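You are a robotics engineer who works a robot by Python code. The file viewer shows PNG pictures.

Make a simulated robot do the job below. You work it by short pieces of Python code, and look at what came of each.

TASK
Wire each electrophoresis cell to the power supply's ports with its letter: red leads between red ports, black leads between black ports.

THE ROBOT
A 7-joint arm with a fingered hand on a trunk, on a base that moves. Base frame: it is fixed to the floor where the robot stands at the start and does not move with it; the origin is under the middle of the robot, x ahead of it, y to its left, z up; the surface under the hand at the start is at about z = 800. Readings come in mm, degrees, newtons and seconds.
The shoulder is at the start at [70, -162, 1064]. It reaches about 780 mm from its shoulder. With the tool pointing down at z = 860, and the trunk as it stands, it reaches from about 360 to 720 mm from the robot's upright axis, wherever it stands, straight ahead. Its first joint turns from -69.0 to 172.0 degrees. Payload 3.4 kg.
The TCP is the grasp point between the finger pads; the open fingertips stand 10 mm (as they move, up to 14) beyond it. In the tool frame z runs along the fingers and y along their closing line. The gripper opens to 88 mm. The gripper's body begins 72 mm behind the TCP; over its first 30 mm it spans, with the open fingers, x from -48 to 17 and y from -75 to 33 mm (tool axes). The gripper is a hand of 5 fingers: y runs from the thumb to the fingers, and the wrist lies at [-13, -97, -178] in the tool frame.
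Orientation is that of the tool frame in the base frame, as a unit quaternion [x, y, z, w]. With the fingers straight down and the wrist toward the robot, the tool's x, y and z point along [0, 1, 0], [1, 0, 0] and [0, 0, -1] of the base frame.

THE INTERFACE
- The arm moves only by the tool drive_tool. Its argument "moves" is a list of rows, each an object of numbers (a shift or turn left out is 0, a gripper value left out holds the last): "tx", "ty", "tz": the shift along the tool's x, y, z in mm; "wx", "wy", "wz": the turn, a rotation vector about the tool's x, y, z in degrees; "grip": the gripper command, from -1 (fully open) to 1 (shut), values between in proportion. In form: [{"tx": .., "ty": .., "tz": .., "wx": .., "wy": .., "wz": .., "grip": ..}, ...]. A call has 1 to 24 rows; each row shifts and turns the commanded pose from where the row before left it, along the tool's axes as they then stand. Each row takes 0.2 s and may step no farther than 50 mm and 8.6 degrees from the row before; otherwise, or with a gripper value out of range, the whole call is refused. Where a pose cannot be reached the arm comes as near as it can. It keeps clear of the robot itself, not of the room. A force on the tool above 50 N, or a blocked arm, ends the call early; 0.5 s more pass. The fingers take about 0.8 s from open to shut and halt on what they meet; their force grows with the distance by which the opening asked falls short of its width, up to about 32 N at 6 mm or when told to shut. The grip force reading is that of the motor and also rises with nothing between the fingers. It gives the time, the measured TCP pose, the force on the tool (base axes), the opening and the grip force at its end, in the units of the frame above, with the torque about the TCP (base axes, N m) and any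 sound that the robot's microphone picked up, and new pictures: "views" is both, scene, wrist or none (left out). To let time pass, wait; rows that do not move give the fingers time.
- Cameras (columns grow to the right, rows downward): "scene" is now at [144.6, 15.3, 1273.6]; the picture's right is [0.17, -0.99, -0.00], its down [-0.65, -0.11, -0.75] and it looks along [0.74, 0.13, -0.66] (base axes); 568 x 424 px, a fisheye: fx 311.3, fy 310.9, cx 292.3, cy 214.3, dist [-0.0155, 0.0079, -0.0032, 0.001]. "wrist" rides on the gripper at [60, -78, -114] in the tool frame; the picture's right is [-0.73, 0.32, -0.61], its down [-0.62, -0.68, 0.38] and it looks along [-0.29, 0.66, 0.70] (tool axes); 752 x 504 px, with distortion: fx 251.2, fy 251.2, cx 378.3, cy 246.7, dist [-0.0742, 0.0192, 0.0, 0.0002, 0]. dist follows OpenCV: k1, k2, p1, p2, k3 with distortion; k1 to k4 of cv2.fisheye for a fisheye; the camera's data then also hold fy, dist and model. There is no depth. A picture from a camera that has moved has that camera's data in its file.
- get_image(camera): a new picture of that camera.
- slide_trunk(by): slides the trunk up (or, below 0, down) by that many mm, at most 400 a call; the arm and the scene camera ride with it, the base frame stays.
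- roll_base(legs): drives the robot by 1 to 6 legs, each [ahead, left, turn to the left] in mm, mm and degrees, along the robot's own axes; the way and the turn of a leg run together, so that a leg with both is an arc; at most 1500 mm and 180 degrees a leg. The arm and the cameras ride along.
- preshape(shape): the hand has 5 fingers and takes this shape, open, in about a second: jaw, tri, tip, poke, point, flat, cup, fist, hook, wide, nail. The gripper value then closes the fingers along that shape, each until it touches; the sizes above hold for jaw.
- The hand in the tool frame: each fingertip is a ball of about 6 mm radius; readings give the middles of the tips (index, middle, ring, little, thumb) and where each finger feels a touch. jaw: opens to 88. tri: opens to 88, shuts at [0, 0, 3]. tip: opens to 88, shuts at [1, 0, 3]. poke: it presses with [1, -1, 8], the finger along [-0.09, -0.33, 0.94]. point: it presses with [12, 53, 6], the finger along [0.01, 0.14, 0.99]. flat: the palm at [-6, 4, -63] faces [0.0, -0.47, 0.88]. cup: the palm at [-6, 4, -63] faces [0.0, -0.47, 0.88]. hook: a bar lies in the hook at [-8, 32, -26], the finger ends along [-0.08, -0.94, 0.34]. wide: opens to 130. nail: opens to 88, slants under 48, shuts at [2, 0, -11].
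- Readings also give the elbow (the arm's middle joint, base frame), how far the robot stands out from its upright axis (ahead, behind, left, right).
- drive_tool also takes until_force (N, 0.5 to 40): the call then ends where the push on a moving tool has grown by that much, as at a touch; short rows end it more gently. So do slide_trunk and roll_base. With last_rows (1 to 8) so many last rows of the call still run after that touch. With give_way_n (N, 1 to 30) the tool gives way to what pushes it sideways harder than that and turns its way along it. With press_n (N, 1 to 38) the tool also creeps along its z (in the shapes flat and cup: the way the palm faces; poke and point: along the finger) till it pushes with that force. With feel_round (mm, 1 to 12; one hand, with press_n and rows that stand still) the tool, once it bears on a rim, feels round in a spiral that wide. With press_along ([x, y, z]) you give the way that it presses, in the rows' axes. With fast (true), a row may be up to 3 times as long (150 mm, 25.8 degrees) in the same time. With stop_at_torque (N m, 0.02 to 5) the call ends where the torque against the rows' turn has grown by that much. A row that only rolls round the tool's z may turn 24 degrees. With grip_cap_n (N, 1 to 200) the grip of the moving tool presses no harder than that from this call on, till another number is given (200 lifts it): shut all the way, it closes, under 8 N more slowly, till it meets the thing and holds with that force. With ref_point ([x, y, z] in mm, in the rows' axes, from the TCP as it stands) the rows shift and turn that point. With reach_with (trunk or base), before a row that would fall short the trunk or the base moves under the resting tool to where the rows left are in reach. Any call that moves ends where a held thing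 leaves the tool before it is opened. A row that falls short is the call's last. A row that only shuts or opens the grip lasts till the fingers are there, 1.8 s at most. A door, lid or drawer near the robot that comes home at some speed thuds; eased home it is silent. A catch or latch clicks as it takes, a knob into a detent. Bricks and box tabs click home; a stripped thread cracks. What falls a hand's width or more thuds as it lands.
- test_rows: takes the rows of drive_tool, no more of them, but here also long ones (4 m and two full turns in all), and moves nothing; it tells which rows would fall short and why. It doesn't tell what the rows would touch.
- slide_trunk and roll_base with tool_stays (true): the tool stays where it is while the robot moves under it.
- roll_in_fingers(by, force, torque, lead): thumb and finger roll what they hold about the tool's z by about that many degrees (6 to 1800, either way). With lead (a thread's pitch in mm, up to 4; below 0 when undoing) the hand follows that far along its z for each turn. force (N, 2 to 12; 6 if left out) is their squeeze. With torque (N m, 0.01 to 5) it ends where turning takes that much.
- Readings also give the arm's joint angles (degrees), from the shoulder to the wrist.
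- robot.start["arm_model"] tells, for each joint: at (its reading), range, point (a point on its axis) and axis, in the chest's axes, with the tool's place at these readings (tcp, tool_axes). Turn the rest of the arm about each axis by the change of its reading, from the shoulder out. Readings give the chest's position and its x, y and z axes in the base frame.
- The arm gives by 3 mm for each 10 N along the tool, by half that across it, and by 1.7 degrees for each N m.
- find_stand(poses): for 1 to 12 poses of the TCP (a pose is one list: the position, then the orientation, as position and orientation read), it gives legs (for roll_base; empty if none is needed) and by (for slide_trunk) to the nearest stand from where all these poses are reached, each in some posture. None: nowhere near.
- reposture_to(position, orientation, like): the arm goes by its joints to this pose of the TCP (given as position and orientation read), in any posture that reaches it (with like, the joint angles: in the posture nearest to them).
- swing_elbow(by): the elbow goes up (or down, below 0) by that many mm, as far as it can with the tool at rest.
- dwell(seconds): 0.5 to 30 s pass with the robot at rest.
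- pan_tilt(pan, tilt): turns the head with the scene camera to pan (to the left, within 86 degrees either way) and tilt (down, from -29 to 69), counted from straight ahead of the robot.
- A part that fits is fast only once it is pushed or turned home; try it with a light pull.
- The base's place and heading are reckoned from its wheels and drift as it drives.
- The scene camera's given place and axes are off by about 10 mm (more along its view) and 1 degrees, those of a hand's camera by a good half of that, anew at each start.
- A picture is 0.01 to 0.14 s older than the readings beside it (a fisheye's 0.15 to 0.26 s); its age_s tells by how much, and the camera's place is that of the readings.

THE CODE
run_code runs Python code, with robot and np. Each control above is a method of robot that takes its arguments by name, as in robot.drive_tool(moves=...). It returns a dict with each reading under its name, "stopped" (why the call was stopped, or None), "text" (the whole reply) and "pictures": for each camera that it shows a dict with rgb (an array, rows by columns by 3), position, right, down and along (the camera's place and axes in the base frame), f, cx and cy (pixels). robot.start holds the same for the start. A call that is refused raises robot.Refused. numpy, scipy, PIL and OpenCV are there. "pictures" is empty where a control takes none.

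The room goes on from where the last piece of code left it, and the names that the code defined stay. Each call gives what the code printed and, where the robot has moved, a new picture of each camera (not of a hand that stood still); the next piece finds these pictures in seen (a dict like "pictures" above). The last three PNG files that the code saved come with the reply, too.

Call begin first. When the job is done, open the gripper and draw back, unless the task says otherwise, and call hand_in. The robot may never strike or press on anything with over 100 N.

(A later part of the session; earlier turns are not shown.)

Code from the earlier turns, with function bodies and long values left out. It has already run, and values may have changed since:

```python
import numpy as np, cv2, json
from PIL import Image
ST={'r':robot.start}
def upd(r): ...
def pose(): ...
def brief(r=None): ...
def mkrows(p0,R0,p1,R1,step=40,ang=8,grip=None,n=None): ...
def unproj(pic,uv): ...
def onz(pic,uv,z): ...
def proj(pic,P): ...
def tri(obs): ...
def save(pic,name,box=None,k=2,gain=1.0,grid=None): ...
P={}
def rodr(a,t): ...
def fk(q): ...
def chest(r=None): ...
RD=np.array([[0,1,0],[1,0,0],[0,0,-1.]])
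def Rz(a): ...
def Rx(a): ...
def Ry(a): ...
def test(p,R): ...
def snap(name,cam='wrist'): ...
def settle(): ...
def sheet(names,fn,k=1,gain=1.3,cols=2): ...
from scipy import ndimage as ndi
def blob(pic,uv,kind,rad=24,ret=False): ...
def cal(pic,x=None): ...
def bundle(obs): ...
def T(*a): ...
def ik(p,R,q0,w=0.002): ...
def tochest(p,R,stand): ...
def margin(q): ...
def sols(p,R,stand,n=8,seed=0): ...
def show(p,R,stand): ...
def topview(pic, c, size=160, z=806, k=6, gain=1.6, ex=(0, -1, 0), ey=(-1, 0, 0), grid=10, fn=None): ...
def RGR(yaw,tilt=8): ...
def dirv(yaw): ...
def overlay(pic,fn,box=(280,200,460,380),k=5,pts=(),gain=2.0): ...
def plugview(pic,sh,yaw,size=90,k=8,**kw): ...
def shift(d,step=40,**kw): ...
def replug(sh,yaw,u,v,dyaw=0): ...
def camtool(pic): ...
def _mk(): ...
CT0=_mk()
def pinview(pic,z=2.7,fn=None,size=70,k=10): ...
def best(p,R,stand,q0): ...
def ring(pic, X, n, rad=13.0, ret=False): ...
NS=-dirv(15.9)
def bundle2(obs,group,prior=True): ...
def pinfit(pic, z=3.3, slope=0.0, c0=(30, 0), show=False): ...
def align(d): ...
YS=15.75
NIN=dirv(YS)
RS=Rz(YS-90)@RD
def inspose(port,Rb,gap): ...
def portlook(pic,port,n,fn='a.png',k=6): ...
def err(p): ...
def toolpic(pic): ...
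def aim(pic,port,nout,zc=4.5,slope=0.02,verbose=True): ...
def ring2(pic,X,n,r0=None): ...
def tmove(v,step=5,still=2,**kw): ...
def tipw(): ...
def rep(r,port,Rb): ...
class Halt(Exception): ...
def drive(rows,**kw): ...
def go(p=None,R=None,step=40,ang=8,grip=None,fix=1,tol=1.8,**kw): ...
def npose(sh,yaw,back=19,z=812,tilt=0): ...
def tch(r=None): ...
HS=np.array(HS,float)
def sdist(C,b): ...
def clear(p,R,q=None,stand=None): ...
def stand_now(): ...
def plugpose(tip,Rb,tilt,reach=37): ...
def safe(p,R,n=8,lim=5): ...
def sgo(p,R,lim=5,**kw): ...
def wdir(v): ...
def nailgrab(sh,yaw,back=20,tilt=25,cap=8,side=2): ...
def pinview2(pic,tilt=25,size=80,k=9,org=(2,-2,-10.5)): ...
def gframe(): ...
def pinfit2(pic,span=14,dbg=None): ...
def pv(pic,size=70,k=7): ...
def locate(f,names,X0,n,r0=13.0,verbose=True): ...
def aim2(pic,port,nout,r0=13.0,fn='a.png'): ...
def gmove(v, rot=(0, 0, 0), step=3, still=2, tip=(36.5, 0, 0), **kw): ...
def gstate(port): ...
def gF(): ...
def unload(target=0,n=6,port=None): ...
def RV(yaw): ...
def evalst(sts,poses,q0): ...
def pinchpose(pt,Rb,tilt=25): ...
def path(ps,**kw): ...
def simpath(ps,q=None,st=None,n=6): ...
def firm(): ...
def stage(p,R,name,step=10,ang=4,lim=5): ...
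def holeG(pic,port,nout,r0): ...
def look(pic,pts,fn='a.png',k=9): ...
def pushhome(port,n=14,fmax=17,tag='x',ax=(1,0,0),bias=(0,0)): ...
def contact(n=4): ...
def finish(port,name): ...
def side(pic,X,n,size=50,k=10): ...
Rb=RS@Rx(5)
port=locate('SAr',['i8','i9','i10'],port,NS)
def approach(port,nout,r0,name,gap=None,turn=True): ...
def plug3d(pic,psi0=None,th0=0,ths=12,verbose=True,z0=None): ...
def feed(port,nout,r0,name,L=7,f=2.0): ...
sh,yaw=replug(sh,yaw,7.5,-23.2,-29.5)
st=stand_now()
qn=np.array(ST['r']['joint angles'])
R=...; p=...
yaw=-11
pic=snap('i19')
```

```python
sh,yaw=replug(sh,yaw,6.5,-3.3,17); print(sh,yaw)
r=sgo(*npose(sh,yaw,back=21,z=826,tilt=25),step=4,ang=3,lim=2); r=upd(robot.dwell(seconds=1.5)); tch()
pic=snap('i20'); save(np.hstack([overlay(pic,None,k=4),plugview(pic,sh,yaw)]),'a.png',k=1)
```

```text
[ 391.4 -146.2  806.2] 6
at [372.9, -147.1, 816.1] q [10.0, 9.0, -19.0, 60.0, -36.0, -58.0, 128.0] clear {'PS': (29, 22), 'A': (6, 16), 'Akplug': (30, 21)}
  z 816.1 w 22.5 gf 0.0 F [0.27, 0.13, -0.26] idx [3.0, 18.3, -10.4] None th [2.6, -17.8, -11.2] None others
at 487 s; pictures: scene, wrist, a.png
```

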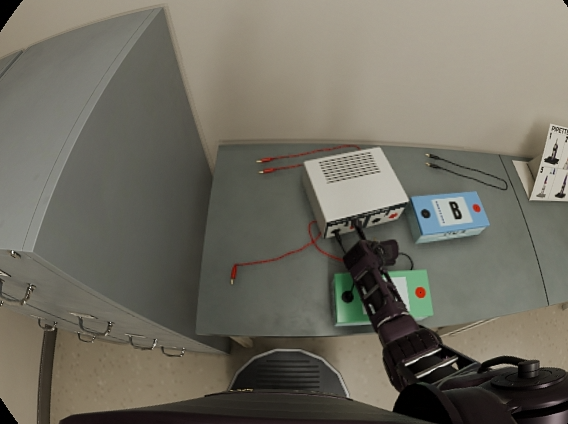

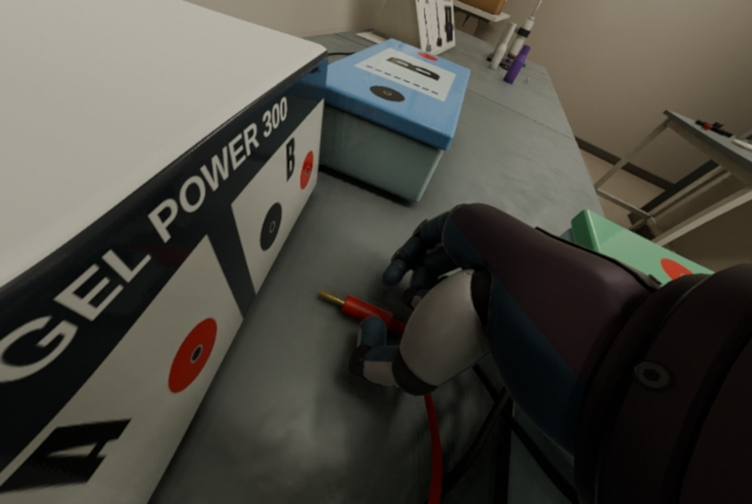

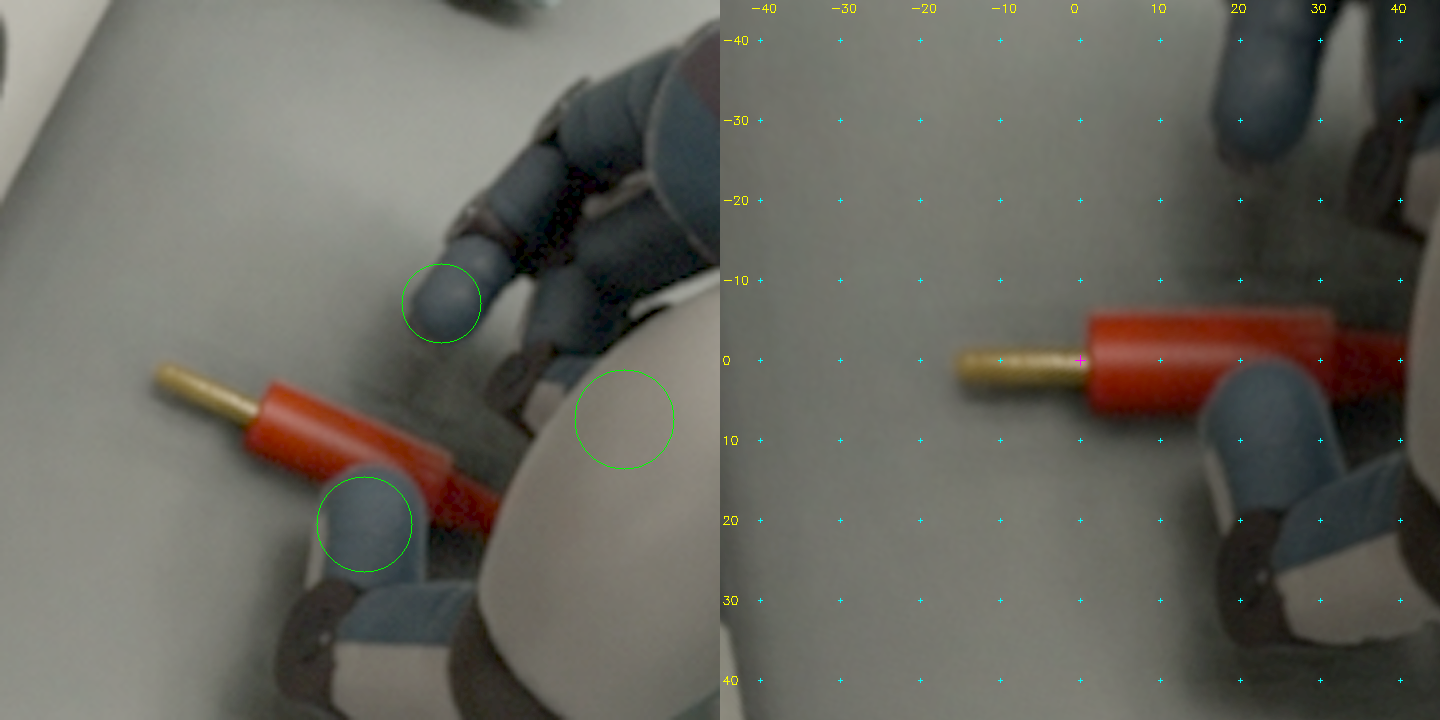

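```python
def nailgrab(sh,yaw,back=20,tilt=25,cap=8,side=2,press=3.5):
    s2,_=replug(sh,yaw,0,-side)
    p,R=npose(s2,yaw,back=back,z=815,tilt=tilt); r=go(p,R,step=6,tol=1.3,until_force=4); tch()
    r=shift([0,0,-13],step=1.5,until_force=2); tch()
    if r['position'][2]>799.5: raise Halt('touched too high')
    r=drive([{},{},{}],press_n=press,press_along=wdir([0,0,-1])); tch()
    r=drive([{'grip':1},{},{},{},{},{}],press_n=press,press_along=wdir([0,0,-1]),grip_cap_n=5); tch()
    snap('g0')
    r=shift([0,0,10],step=4); r=drive([{'grip':1},{},{},{}],grip_cap_n=cap); tch(); snap('g1')
def firm(hi=16):
    r=drive([{'grip':1},{},{},{}],grip_cap_n=9); tch()
    if r['gripper_force']<6: r=drive([{'grip':1},{},{},{}],grip_cap_n=hi); tch()
sh,yaw=replug(sh,yaw,1.2,0.7,1)
nailgrab(sh,yaw,back=21); firm(); pic=snap('i21'); plug3d(pic); contact(2)
save(np.hstack([pv(P['g0'],80,9),pv(pic,80,9)]),'a.png',k=1)
```

```text
z 803.8 w 22.5 gf 0.1 F [-0.06, -0.08, -0.02] idx [3.0, 18.3, -10.4] None th [2.6, -17.8, -11.2] None others 
  [stop] stopped in row 7: the force on the tool changed by as much as was asked; the commanded pose now lies on the row's line, as far along as the tool got
  z 796.5 w 22.5 gf 0.1 F [0.5, 0.9, 1.3] idx [1.7, 17.1, -9.4] [-2.1, 12.9, -4.8] th [2.6, -17.8, -11.2] [-1.1, -15.4, -4.5] others 
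  z 796.3 w 22.6 gf 0.1 F [0.56, 0.17, 2.36] idx [0.9, 16.9, -11.3] [-2.3, 12.9, -6.0] th [2.2, -18.6, -11.4] [-2.5, -18.5, -4.9] others 
  z 796.2 w 7.9 gf 4.7 F [0.19, 0.07, 2.49] idx [3.0, 7.7, -11.0] [0.8, 5.7, -8.8] th [1.1, -13.2, -12.2] [1.9, -9.1, -11.5] others 
  z 803.8 w 5.9 gf 3.7 F [-0.12, -0.24, -0.06] idx [3.2, 8.4, -10.4] [3.0, 3.8, -10.1] th [2.1, -12.8, -10.7] [2.1, -7.5, -9.9] others 
  z 803.8 w 6.0 gf 4.5 F [-0.14, 0.03, 0.11] idx [3.2, 8.4, -10.4] [3.0, 4.0, -9.7] th [2.1, -12.8, -10.7] [0.4, -7.9, -9.9] others 
  z 803.8 w 5.7 gf 7.1 F [0.17, -0.16, 0.27] idx [2.4, 6.8, -9.8] [3.5, 4.0, -9.9] th [2.2, -11.2, -12.2] [2.3, -7.9, -10.0] others 
  pin base [19.4 -2.6] tip [35.4 -4.2] ang -5.6 wid 4.0
  plug pitch -7.6 yaw -1.8 (fingers 0.0) shoulder 19.9 tip [36.3 -1.5  5.1] pinch [ 0.  -0.4  0.2]
  contacts G [1.3 6.3 0. ] [ 0.3 -5.9  0.2] tips [0.7 8.8 0.5] [-0.5 -9.2 -1.6] F [-0.2  0.2 -0. ] gf 7.4 mid None
at 499 s; pictures: scene, wrist, a.png
```

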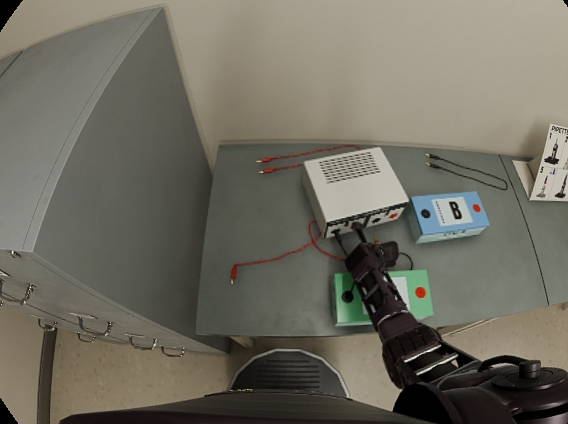

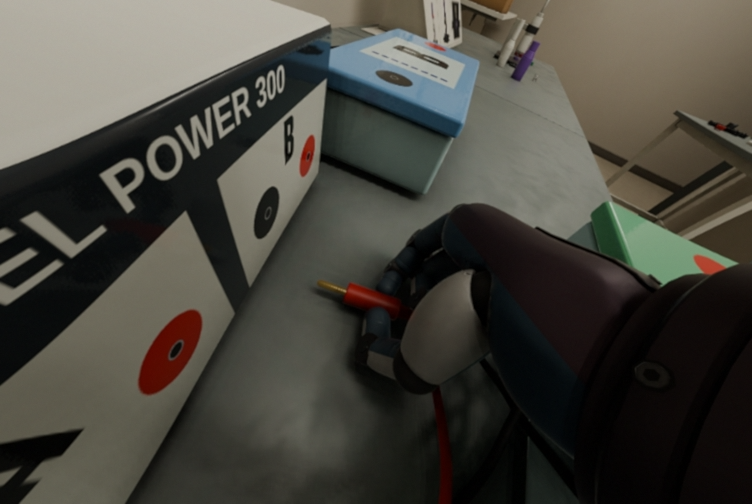

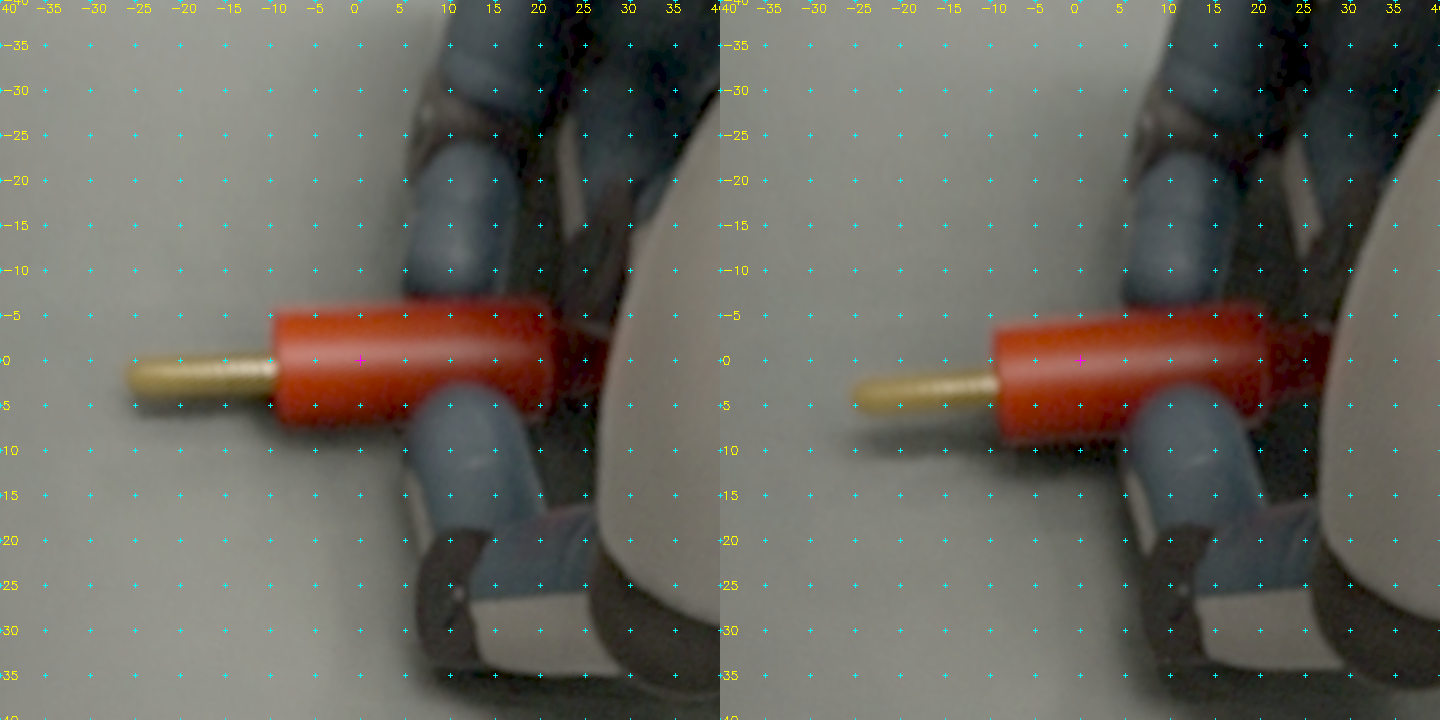

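```python
def sampler(pic,o,M):
    c=cal(pic); im=pic['rgb'].astype(np.float32)
    def S(xy):
        xy=np.asarray(xy,float); uv=proj(c,(o+xy[...,:1]*M[:,0]+xy[...,1:]*M[:,1]).reshape(-1,3)).reshape(-1,2)
        return np.stack([ndi.map_coordinates(im[...,i],[uv[:,1],uv[:,0]],order=1) for i in range(3)],-1).reshape(*xy.shape[:-1],3)
    return S
def edge(S,p0,d,span,wid,nw=5):
    # strongest colour step along d from p0
    ts=np.arange(-span,span+.01,0.05); n=np.array([-d[1],d[0]]); ws=np.linspace(-wid,wid,nw)
    pr=S(p0+ts[:,None,None]*d+ws[None,:,None]*n).mean(1)
    g=np.linalg.norm(ndi.gaussian_filter1d(pr,7,axis=0,order=1,mode='nearest'),axis=1); j=g.argmax()
    w=np.clip(g-0.6*g[j],0,None); lab,_=ndi.label(w>0); w=w*(lab==lab[j])
    return (w@ts)/w.sum(),g[j]*20
def measure(S,a,ang,rear=True):
    a=np.array(a,float); d=np.array([np.cos(np.radians(ang)),np.sin(np.radians(ang))])
    for it in range(2):
        n=np.array([-d[1],d[0]]); pts=[]
        for s in (-3,-6,-9): 
            e1=edge(S,a+s*d+6*n,n,2,1)[0]+6; e2=-edge(S,a+s*d-6*n,-n,2,1)[0]-6; pts.append((s,(e1+e2)/2))
        for s in (4,8,12):
            ts=np.arange(-4.5,4.51,0.1); pr=S(a+s*d+ts[:,None,None]*n+np.linspace(-1.5,1.5,5)[None,:,None]*d).mean(1)
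            f=pr[:,0]+pr[:,1]-2*pr[:,2]; f=f/(pr.sum(1)+30); bg=np.linspace(f[:8].mean(),f[-8:].mean(),len(ts)); f=f-bg; w=np.clip(f/(0.5*f.max()),0,1)*(f>0.25*f.max()); pts.append((s,(w@ts)/w.sum()))
        pts=np.array(pts); k,b=np.polyfit(pts[:,0],pts[:,1],1); a=a+b*n; d=d+k*n; d/=np.linalg.norm(d)
        n=np.array([-d[1],d[0]]); a=a+d*np.mean([edge(S,a+q*n,d,2.5,0.6)[0] for q in (-4.2,4.2)])
    t,gt=edge(S,a+16.5*d,d,3.2,0.5); rr=edge(S,a-30*d+4.6*n,-d,2.5,0.5)
    return a,d,16.5+t,30+rr[0],gt,rr[1]
for n,sh_,yw in (('k17',(331.5-0.2,102.4),88),('k19',None,None),('h4',None,None),('i2',None,None),('i20',None,None),('g0',None,None)):
    pic=P[n]; p,R=pic['tool']; o,M=gframe(); Mw=R@M; ow=p+R@o; ow[2]=806.0
    ex=Mw[:,0]*[1,1,0]; ex/=np.linalg.norm(ex); Mw=np.c_[ex,np.cross([0,0,-1],ex),[0,0,-1]]
    S=sampler(pic,ow,Mw); best_=None
    a0={'k17':(19.5,-3.5),'k19':(18.7,1),'h4':(21,1),'i2':(19,-1.5),'i20':(19.5,-0.5),'g0':(19.3,-1)}[n]
    a,d,L,Lb,g1,g2=measure(S,a0,0); print(n,a,round(np.degrees(np.arctan2(d[1],d[0])),1),'pin %.2f body %.2f'%(L,Lb),round(g1),round(g2))
o,M=gframe()
for n,a0,an in (('g0',(19.3,-1),-2),('i21',(19.4,-2.6),-5),('g2',(19.2,-.7),0),('g5',(19.5,-.4),0),('g7',(19.5,-2),-3),('h10',(19.7,.4),5),('i11',(20.3,-1.6),0),('i12',(20,-2),-1),('i14',(19.5,-1.7),0),('i17',(19,-3.5),-1)):
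    a,d,L,Lb,g1,g2=measure(sampler(toolpic(P[n]),o,M),a0,an); print(n,a,round(np.degrees(np.arctan2(d[1],d[0])),1),'pin %.2f body %.2f'%(L,Lb),round(g1),round(g2))
```

```text
k17 [19.7 -2.7] -1.1 pin 16.61 body 27.93 22 3
k19 [19.2  2.1] 0.3 pin 16.64 body 30.33 26 4
h4 [22.  2.] 1.6 pin 16.05 body 30.75 27 4
i2 [20.4 -0.6] 4.0 pin 16.68 body 28.80 55 21
i20 [20.6  0.6] 9.8 pin 15.75 body 29.36 16 18
g0 [22.2 -1.4] 5.8 pin 15.33 body 31.59 21 18
g0 [19.4 -0.9] -6.7 pin 16.70 body 30.30 27 5
i21 [19.2 -2.6] -6.9 pin 16.31 body 30.52 24 11
g2 [19.5 -0.8] -0.4 pin 16.62 body 28.56 31 2
g5 [19.5 -0.6] 0.3 pin 16.73 body 29.91 20 80
g7 [19.8 -2.2] -3.2 pin 17.19 body 29.92 63 12
h10 [20.7  0.6] 5.4 pin 17.30 body 29.97 74 110
i11 [20.3 -1.8] 0.7 pin 16.02 body 29.78 26 11
i12 [20.  -2.2] -0.5 pin 16.92 body 29.70 68 10
i14 [19.5 -2.1] 0.8 pin 16.06 body 29.60 31 11
i17 [18.8 -3.8] -0.2 pin 14.40 body 29.30 73 17
at 499 s; pictures: none, as the robot has not moved
```

```python
def snapn(name,n=4):
    ps_=[snap(name) for i in range(n)]; pic=ps_[-1]; pic['rgb']=np.mean([q['rgb'] for q in ps_],0).round().astype(np.uint8); pic['rgbf']=np.mean([q['rgb'] for q in ps_],0).astype(np.float32); return pic
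def mirrorview(pic,H,ax,z=0,fn='b.png',x0=8,x1=48,k=14,yr=11):
    o,M=gframe(); c=cal(toolpic(pic)); im=pic.get('rgbf',pic['rgb'].astype(np.float32))
    A,Bm=np.meshgrid(np.arange(x1,x0,-1/k),np.arange(yr,-yr,-1/k)); W=np.stack([A,Bm,np.full_like(A,z)],-1)
    Wm=W-2*((W-H)@ax)[...,None]*ax; out=[]
    for Q in (W,Wm):
        uv=proj(c,(o+Q@M.T).reshape(-1,3)).reshape(*A.shape,2).astype(np.float32); s=cv2.remap(im,uv[...,0],uv[...,1],cv2.INTER_CUBIC)
        lin=(np.clip(s,0,255)/255)**2.2; f=cv2.GaussianBlur((lin[...,0]-lin[...,2])-0.22*lin[...,2],(0,0),3); lo,hi=np.percentile(f,[20,99]); f=np.clip((f-lo)/(hi-lo),0,1)**0.6
        v=np.vstack([(255*(np.clip(s,0,255)/255)**0.55),np.dstack([f*255]*3)]).astype(np.uint8).copy()
        for x in range(10,x1,5):
            X=int((x1-x)*k); cv2.line(v,(X,0),(X,14),(255,255,0),1); cv2.line(v,(X,A.shape[0]-10),(X,A.shape[0]+10),(0,255,255),1); cv2.putText(v,str(x),(X+2,26),0,0.45,(255,255,0),1)
        cv2.line(v,(0,int(yr*k)),(12,int(yr*k)),(255,0,255),1); out.append(v)
    Image.fromarray(np.hstack(out)).save(fn)
r=shift([0,0,26],step=5); r=settle()
r=sgo(*plugpose(port-22*NIN+[0,0,3],Rb,25),step=5,ang=3,fix=0); tch()
pic=snapn('i22'); B,d,q=plug3d(pic); H,ax=holeG(pic,port,NS,13.0); mirrorview(pic,H,ax,0)
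```

```text
at [368.2, -98.9, 833.2] q [6.0, 12.0, -24.0, 73.0, -26.0, -59.0, 119.0] clear {'A': (13, 15)}
  z 833.2 w 5.7 gf 7.0 F [0.19, -0.04, 0.15] idx [2.4, 6.8, -9.8] [2.9, 4.8, -10.4] th [2.2, -11.2, -12.2] [1.9, -7.9, -10.6] others 
  pin base [19.5 -2.8] tip [35.2 -4.6] ang -6.5 wid 4.1
  plug pitch -9.3 yaw -2.2 (fingers 0.0) shoulder 20.1 tip [36.3 -1.5  5.9] pinch [ 0.  -0.1 -0. ]
  hole [58.5 -1.2  4.2] by pose [59.8  0.2  2.9] rad 12.81 e 0.10 axis [1.0, 0.004, 0.006]
at 504 s; pictures: scene, wrist, b.png
```

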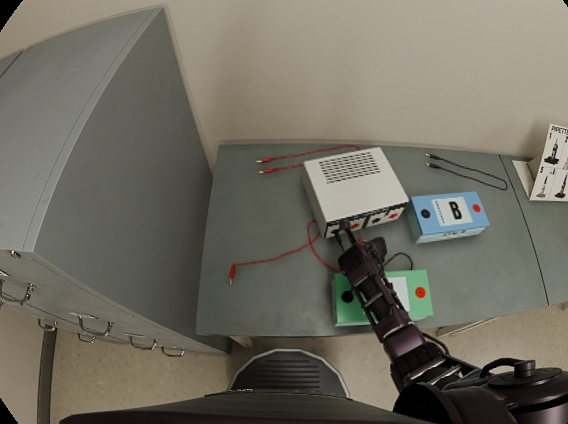

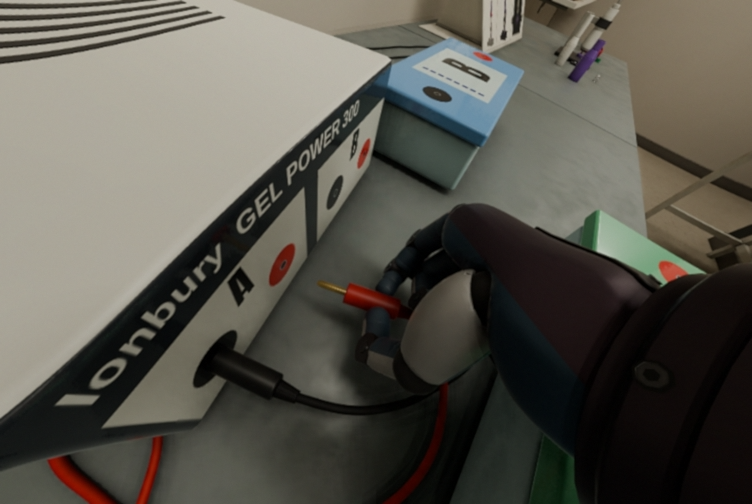

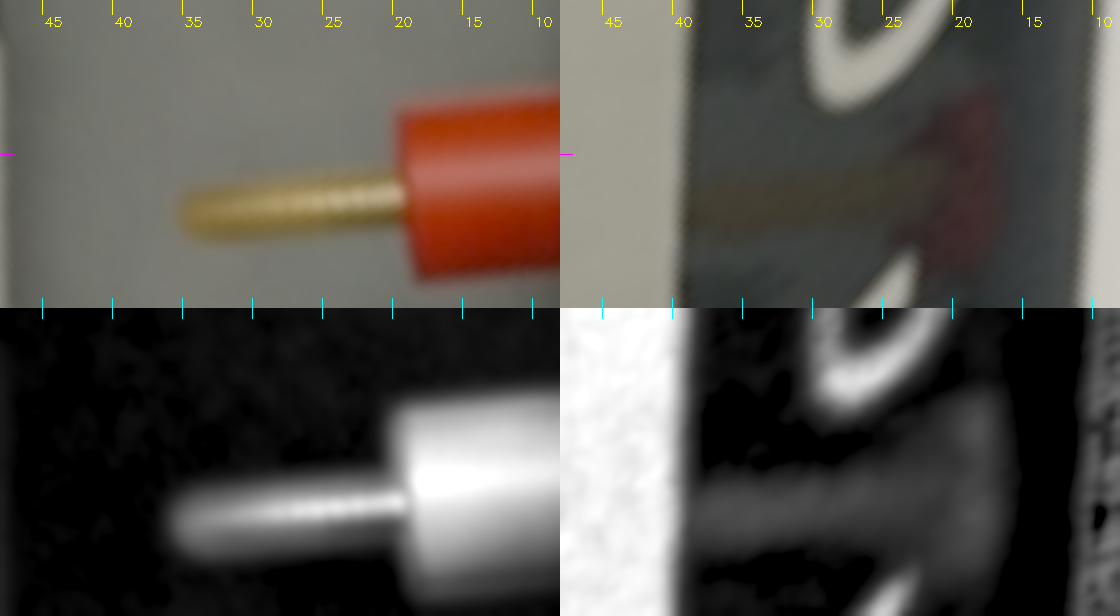

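```python
r=gmove([-6,0.3,-1.5],(0,4,1.5),tip=(36.3,-1.5,5.5),step=2); tch(); print(clear(*pose()))
pic=snapn('i23'); B,d,q=plug3d(pic); H,ax=holeG(pic,port,NS,13.0); mirrorview(pic,H,ax,5)
```

```text
z 834.0 w 5.7 gf 6.9 F [-0.27, -0.12, 0.23] idx [2.4, 6.8, -9.8] [3.5, 5.0, -10.1] th [2.2, -11.2, -12.2] [1.7, -8.1, -10.6] others 
{'A': (2, 15), 'Akplug': (22, 20)}
  pin base [19.4 -2.8] tip [35.2 -4.6] ang -6.7 wid 4.1
  plug pitch -9.2 yaw -2.3 (fingers 0.0) shoulder 20.1 tip [36.3 -1.5  5.9] pinch [ 0.  -0.1  0. ]
  hole [65.3 -2.4  9.2] by pose [66.7 -1.   7.9] rad 12.97 e 0.09 axis [0.997, -0.023, 0.072]
at 505 s; pictures: scene, wrist, b.png
```

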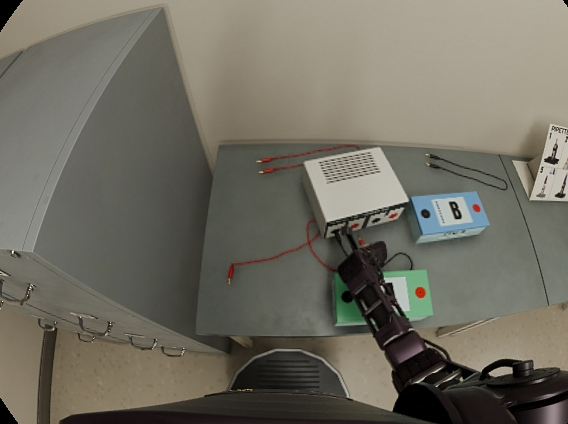

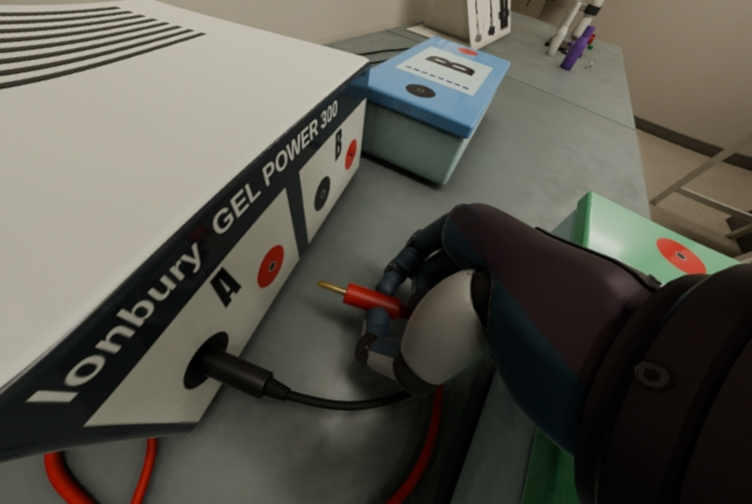

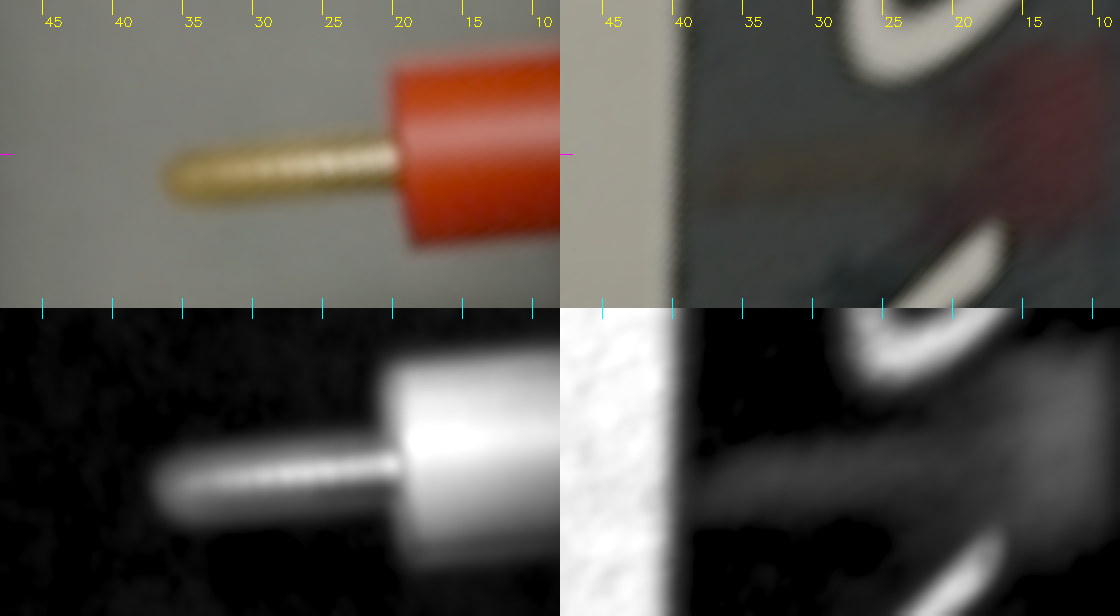

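```python
Bk_=B.copy(); off=H-B; r=gmove(off-4.5*ax,step=3,still=3); tch()
pic=snapn('i24'); B,d,q=plug3d(pic); H,ax=holeG(pic,port,NS,13.0); off=H-Bk_; print('lateral',off-(off@ax)*ax,'gap',off@ax)
save(np.hstack([look(pic,[H,Bk_,Bk_+ax*(off@ax)],None,k=8),pv(pic,80,8)]),'a.png',k=1); mirrorview(pic,H,ax,5)
```

```text
z 832.3 w 5.7 gf 7.0 F [-0.13, -0.15, 0.21] idx [2.4, 6.8, -9.8] [2.8, 3.3, -9.4] th [2.2, -11.2, -12.2] [1.8, -8.5, -9.9] others 
  pin base [19.4 -2.9] tip [35.2 -4.5] ang -5.8 wid 4.1
  plug pitch -7.1 yaw -1.4 (fingers 0.0) shoulder 19.9 tip [36.3 -1.7  5.3] pinch [ 0.  -0.8  0.7]
  hole [40.1 -1.8  5.2] by pose [41.5 -1.   4.5] rad 12.91 e 0.09 axis [0.997, -0.023, 0.072]
lateral [ 0.1 -0.2 -0.9] gap 3.7680930124135927
at 507 s; pictures: scene, wrist, a.png, b.png
```

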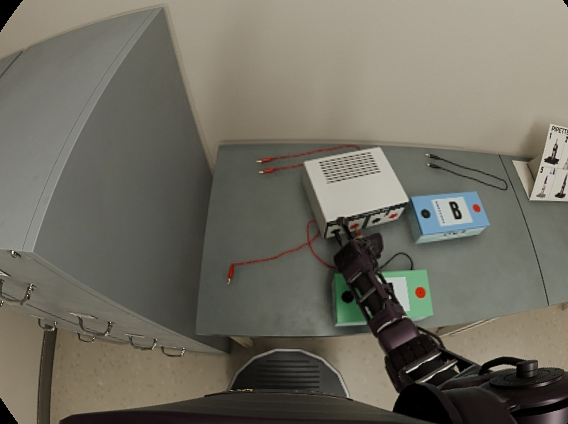

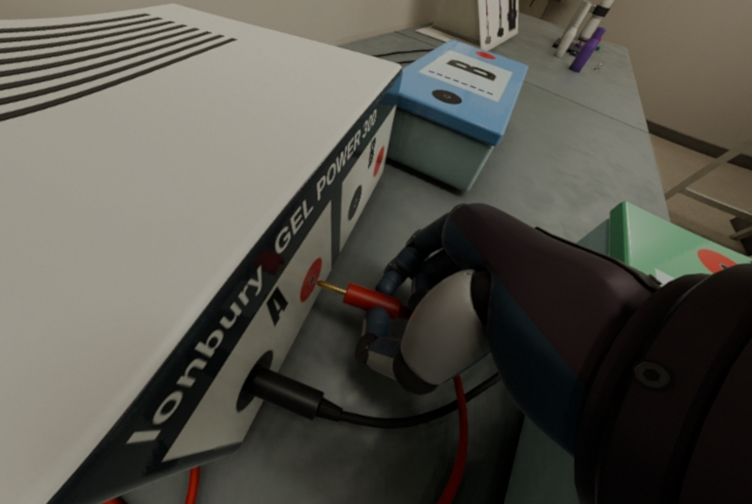

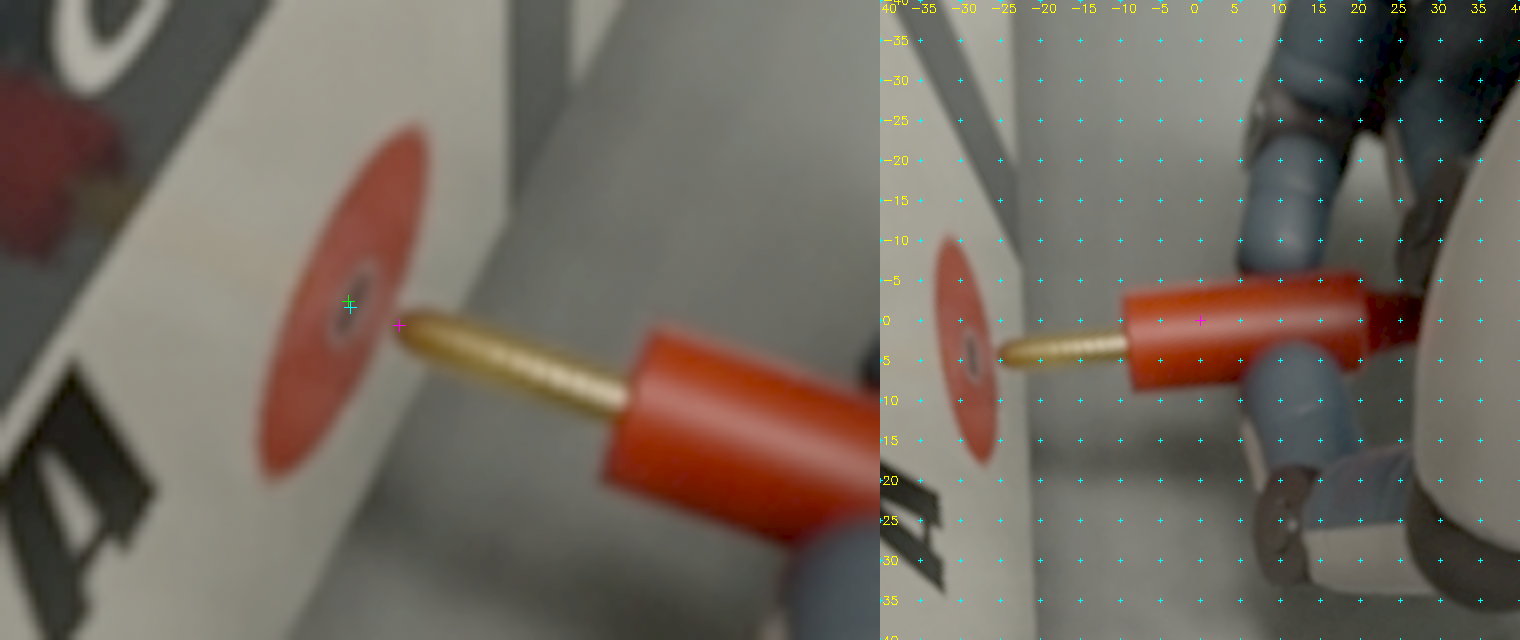

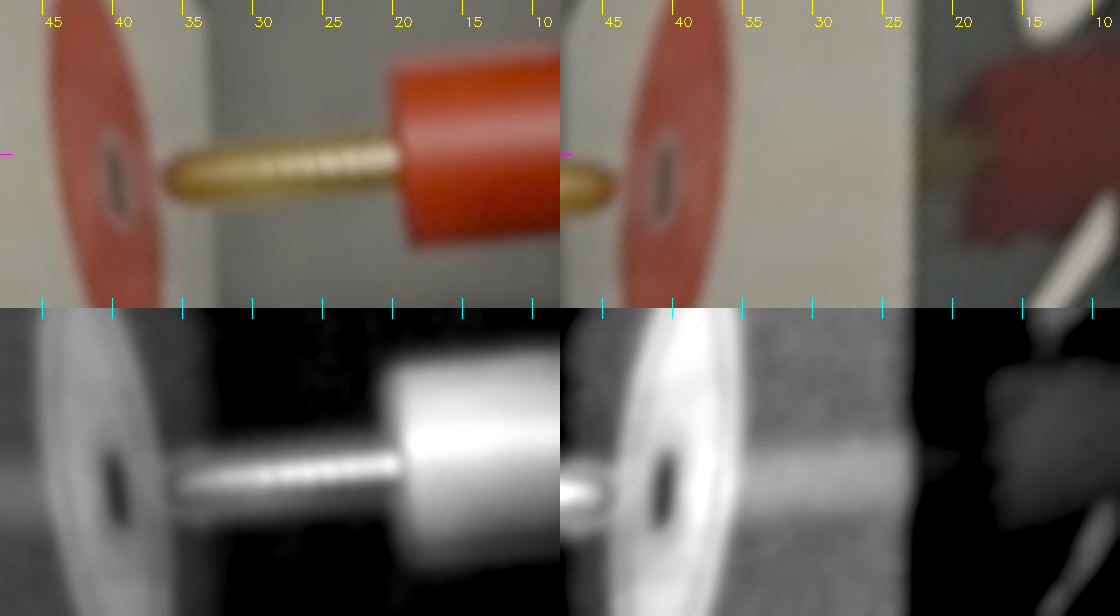

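```python
def feed(port,nout,r0,name,ax=(1,0,0),L=8,f=2.0,lat=(0,0,0)):
    r=gmove(L*np.array(ax)+np.array(lat),step=0.7,still=0,until_force=f); r=drive([{},{},{}]); gstate(port); pic=snap(name); H,ax=holeG(pic,port,nout,r0)
    save(np.hstack([look(pic,[H,np.array([20,0,0.])],None,k=8),pv(pic,80,8)]),'a.png',k=1); return H
H=feed(port,NS,13.0,'i25',ax,L=8,lat=(0,0,-0.6))
```

```text
depth(pose) 3.4 F(along,across,down) [-1.8  0.1 -0.1] gf 6.9 w 5.7 [[2.8, 4.1, -10.4], [0.3, -7.8, -11.1]] []
  hole [32.1 -0.6  5.1] by pose [33.1  0.8  4.2] rad 12.97 e 0.08 axis [0.997, -0.023, 0.074]
at 511 s; pictures: scene, wrist, a.png
```

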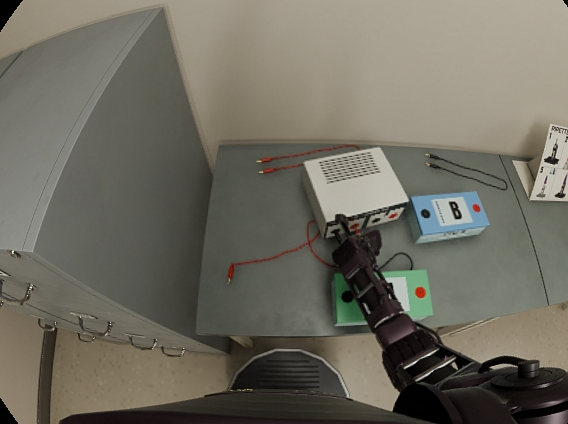

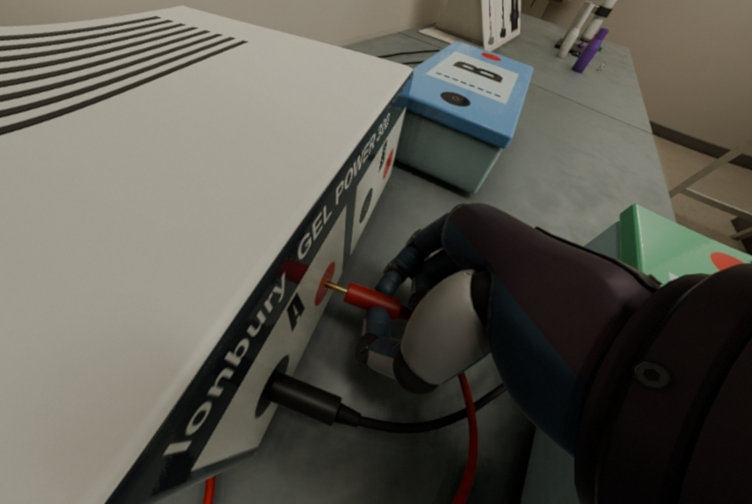

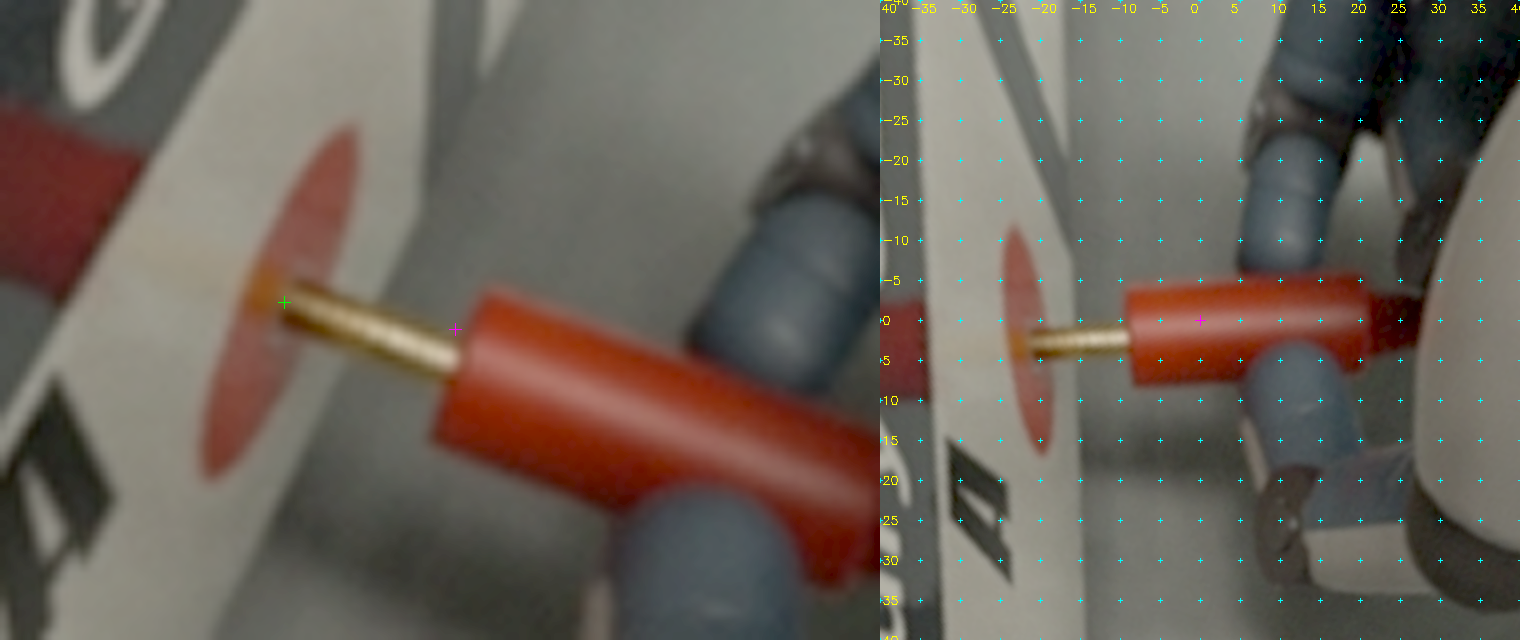

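```python
r=gmove([1,0,1.1],step=0.8,still=3); gstate(port)
r=gmove([1,0,1.0],step=0.8,still=3); gstate(port)
r=drive([{'grip':1},{},{}],grip_cap_n=20); gstate(port)
ok=pushhome(port,n=12,tag='i26_',ax=ax,fmax=15); print(ok)
```

```text
depth(pose) 4.1 F(along,across,down) [-2.5  0.2 -0.1] gf 14.7 w 5.0 [[3.5, 3.7, -9.0], [3.3, -7.9, -8.5]] []
  depth(pose) 4.5 F(along,across,down) [-2.8 -0.1 -0.2] gf 16.0 w 5.0 [[4.5, 3.7, -9.2], [2.8, -7.3, -10.0]] []
  depth(pose) 4.6 F(along,across,down) [-2.4 -0.6 -0.3] gf 20.0 w 4.9 [[2.5, 3.8, -9.3], [3.8, -8.0, -9.0]] []
  depth(pose) 5.0 F(along,across,down) [-4.4 -1.6 -0.6] gf 20.4 w 4.8 [[3.4, 3.3, -8.1], [3.8, -7.6, -9.2]] []
  depth(pose) 6.7 F(along,across,down) [-3.7 -0.4  0. ] gf 20.2 w 4.8 [[3.7, 4.3, -8.9], [2.5, -8.2, -9.6]] []
  depth(pose) 10.0 F(along,across,down) [-4.9 -0.4 -0.7] gf 19.9 w 4.8 [[2.9, 3.7, -9.2], [3.0, -8.3, -8.5]] []
  depth(pose) 10.4 F(along,across,down) [-7.7 -1.1 -1.4] gf 20.0 w 4.8 [[2.2, 3.9, -10.0], [2.8, -7.7, -10.1]] []
  depth(pose) 10.8 F(along,across,down) [-9.   0.3 -0.9] gf 20.6 w 5.2 [[2.9, 4.1, -9.8], [2.1, -8.0, -9.3]] []
  depth(pose) 11.9 F(along,across,down) [-12.   -0.2  -2. ] gf 20.3 w 5.1 [[3.1, 3.5, -9.2], [1.9, -8.5, -9.8]] []
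  depth(pose) 16.3 F(along,across,down) [-9.1  1.  -0.7] gf 20.1 w 5.0 [[3.3, 4.1, -9.3], [1.8, -8.4, -9.6]] ['heard: snap']
True
at 522 s; pictures: scene, wrist, a.png
```

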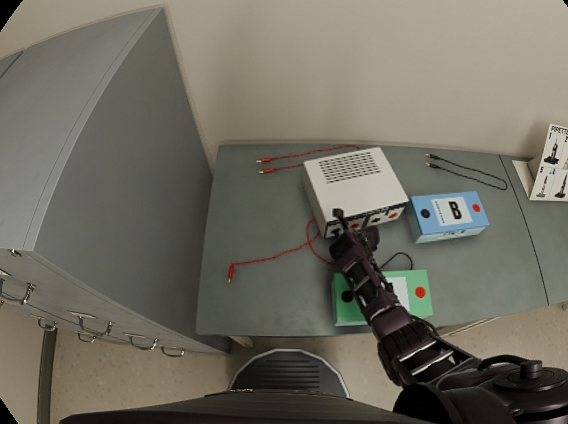

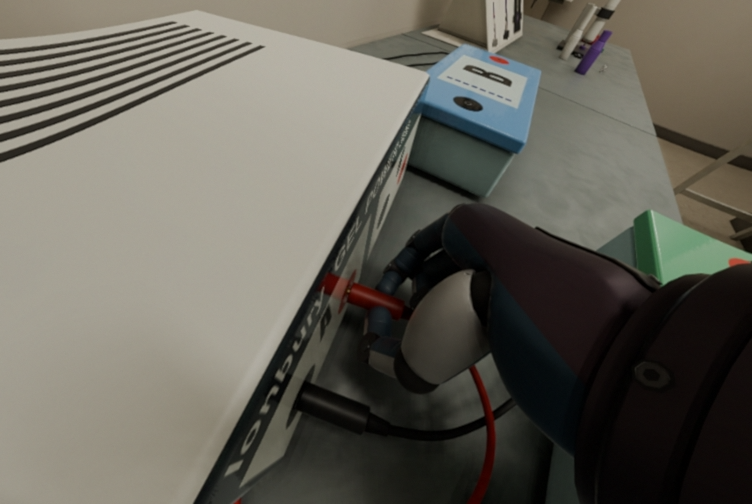

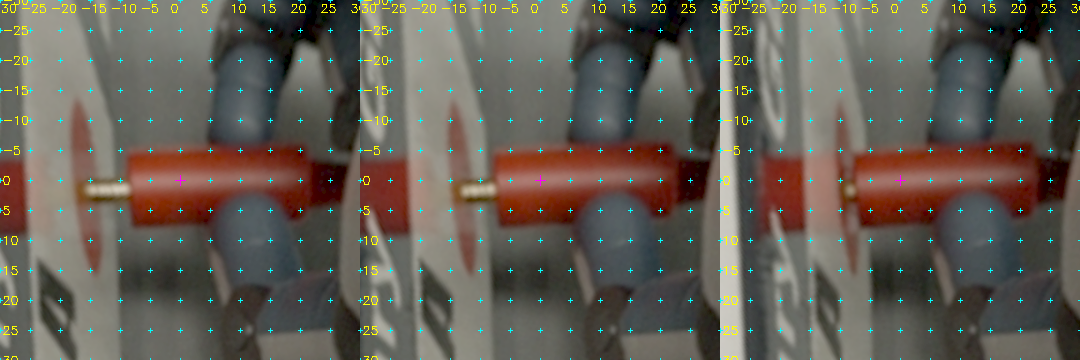

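```python
ims=[side(snapn('i27a',2),port,NS)]
for i in range(2):
    F=gF(); r=gmove([1.6,0.4*F[1],0.1+0.4*F[2]],step=1,still=3); gstate(port)
pic=snapn('i27',2); ims+= [side(pic,port,NS),side(pic,port+53.6*np.array([-NIN[1],NIN[0],0]),NS)]
save(np.hstack(ims),'a.png',k=1)
```

```text
depth(pose) 17.0 F(along,across,down) [-9.   0.6 -1.3] gf 20.0 w 5.0 [[4.0, 4.4, -8.8], [2.2, -7.7, -9.6]] []
  depth(pose) 17.1 F(along,across,down) [-12.7  -0.4  -0.1] gf 19.8 w 5.0 [[2.1, 3.8, -9.6], [2.4, -7.3, -10.3]] []
at 524 s; pictures: scene, wrist, a.png
```

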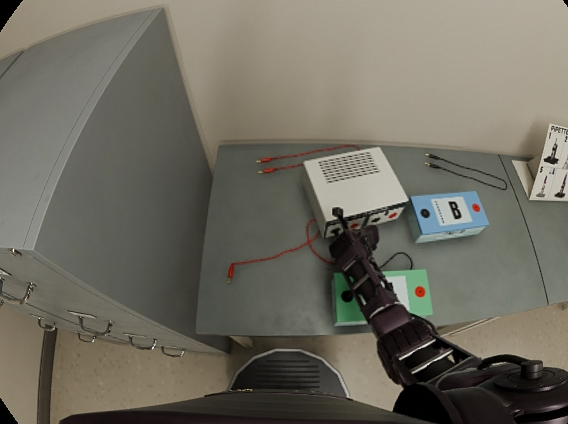

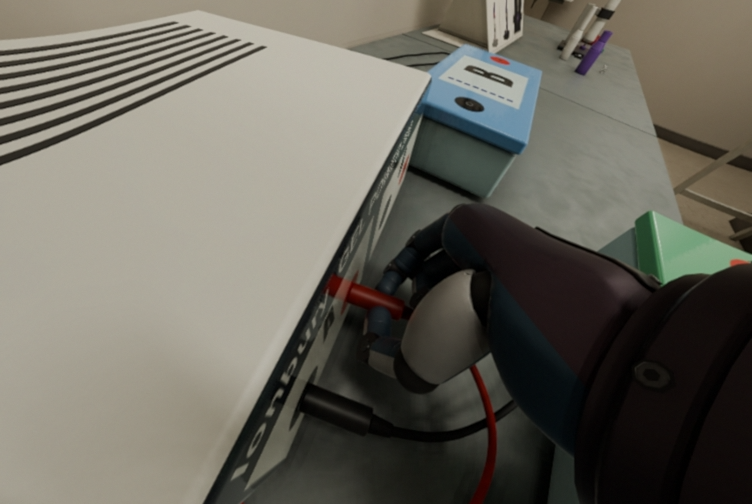

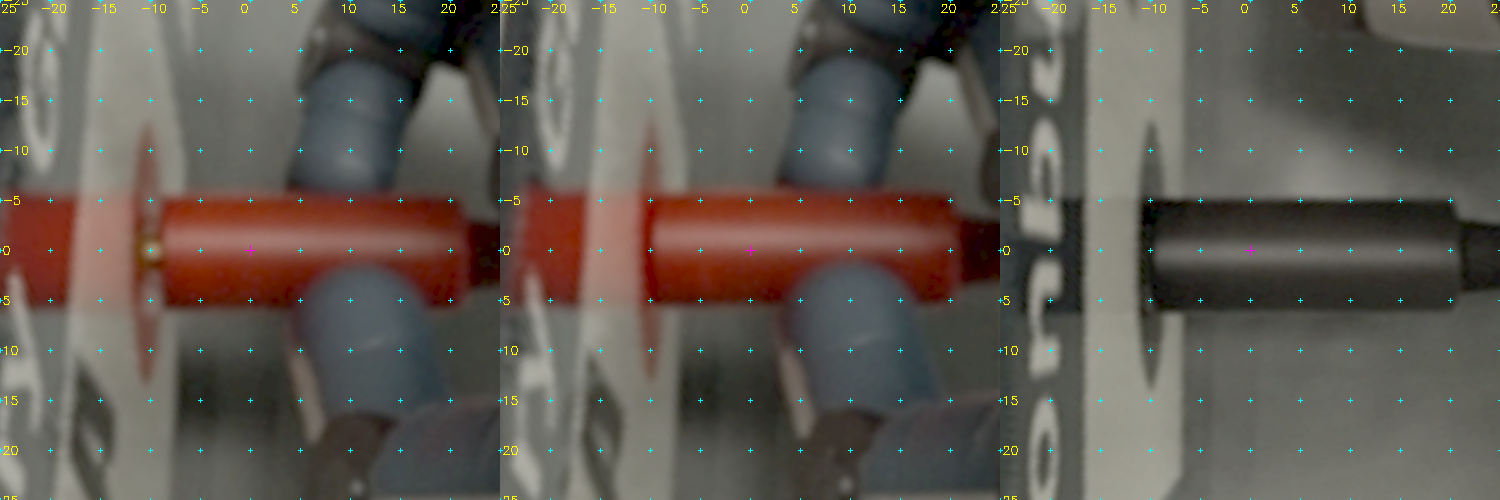

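```python
def release(port,g=0.5):
    unload(-1,port=port,n=7)
    r=drive([{'grip':1},{}],grip_cap_n=6); r=drive([{'grip':g},{},{}]); tch()
release(port,0.5)
r=shift([0,0,14],step=3); r=shift([0,0,50],step=8,until_force=3); r=settle(); tch(); pic=snapn('i28',2)
save(np.hstack([side(pic,port,NS),side(pic,port+53.6*np.array([-NIN[1],NIN[0],0]),NS)]),'a.png',k=1)
r=shift([0,0,80],step=20); r=settle(); tch()
```

```text
depth(pose) 15.9 F(along,across,down) [-1.5  0.6  0.4] gf 9.5 w 5.0 [[2.9, 4.3, -10.5], [3.0, -8.2, -9.3]] []
  z 834.3 w 22.1 gf 0.0 F [0.07, 0.22, 0.53] idx [2.4, 17.1, -9.6] None th [1.3, -17.6, -11.3] None others 
  z 897.9 w 22.0 gf 0.1 F [0.3, 0.0, 0.18] idx [2.4, 17.1, -9.6] None th [1.3, -17.6, -11.3] None others 
  z 976.8 w 22.0 gf 0.1 F [0.26, -0.12, 0.16] idx [2.4, 17.1, -9.6] None th [1.3, -17.6, -11.3] None others
at 541 s; pictures: scene, wrist, a.png
```

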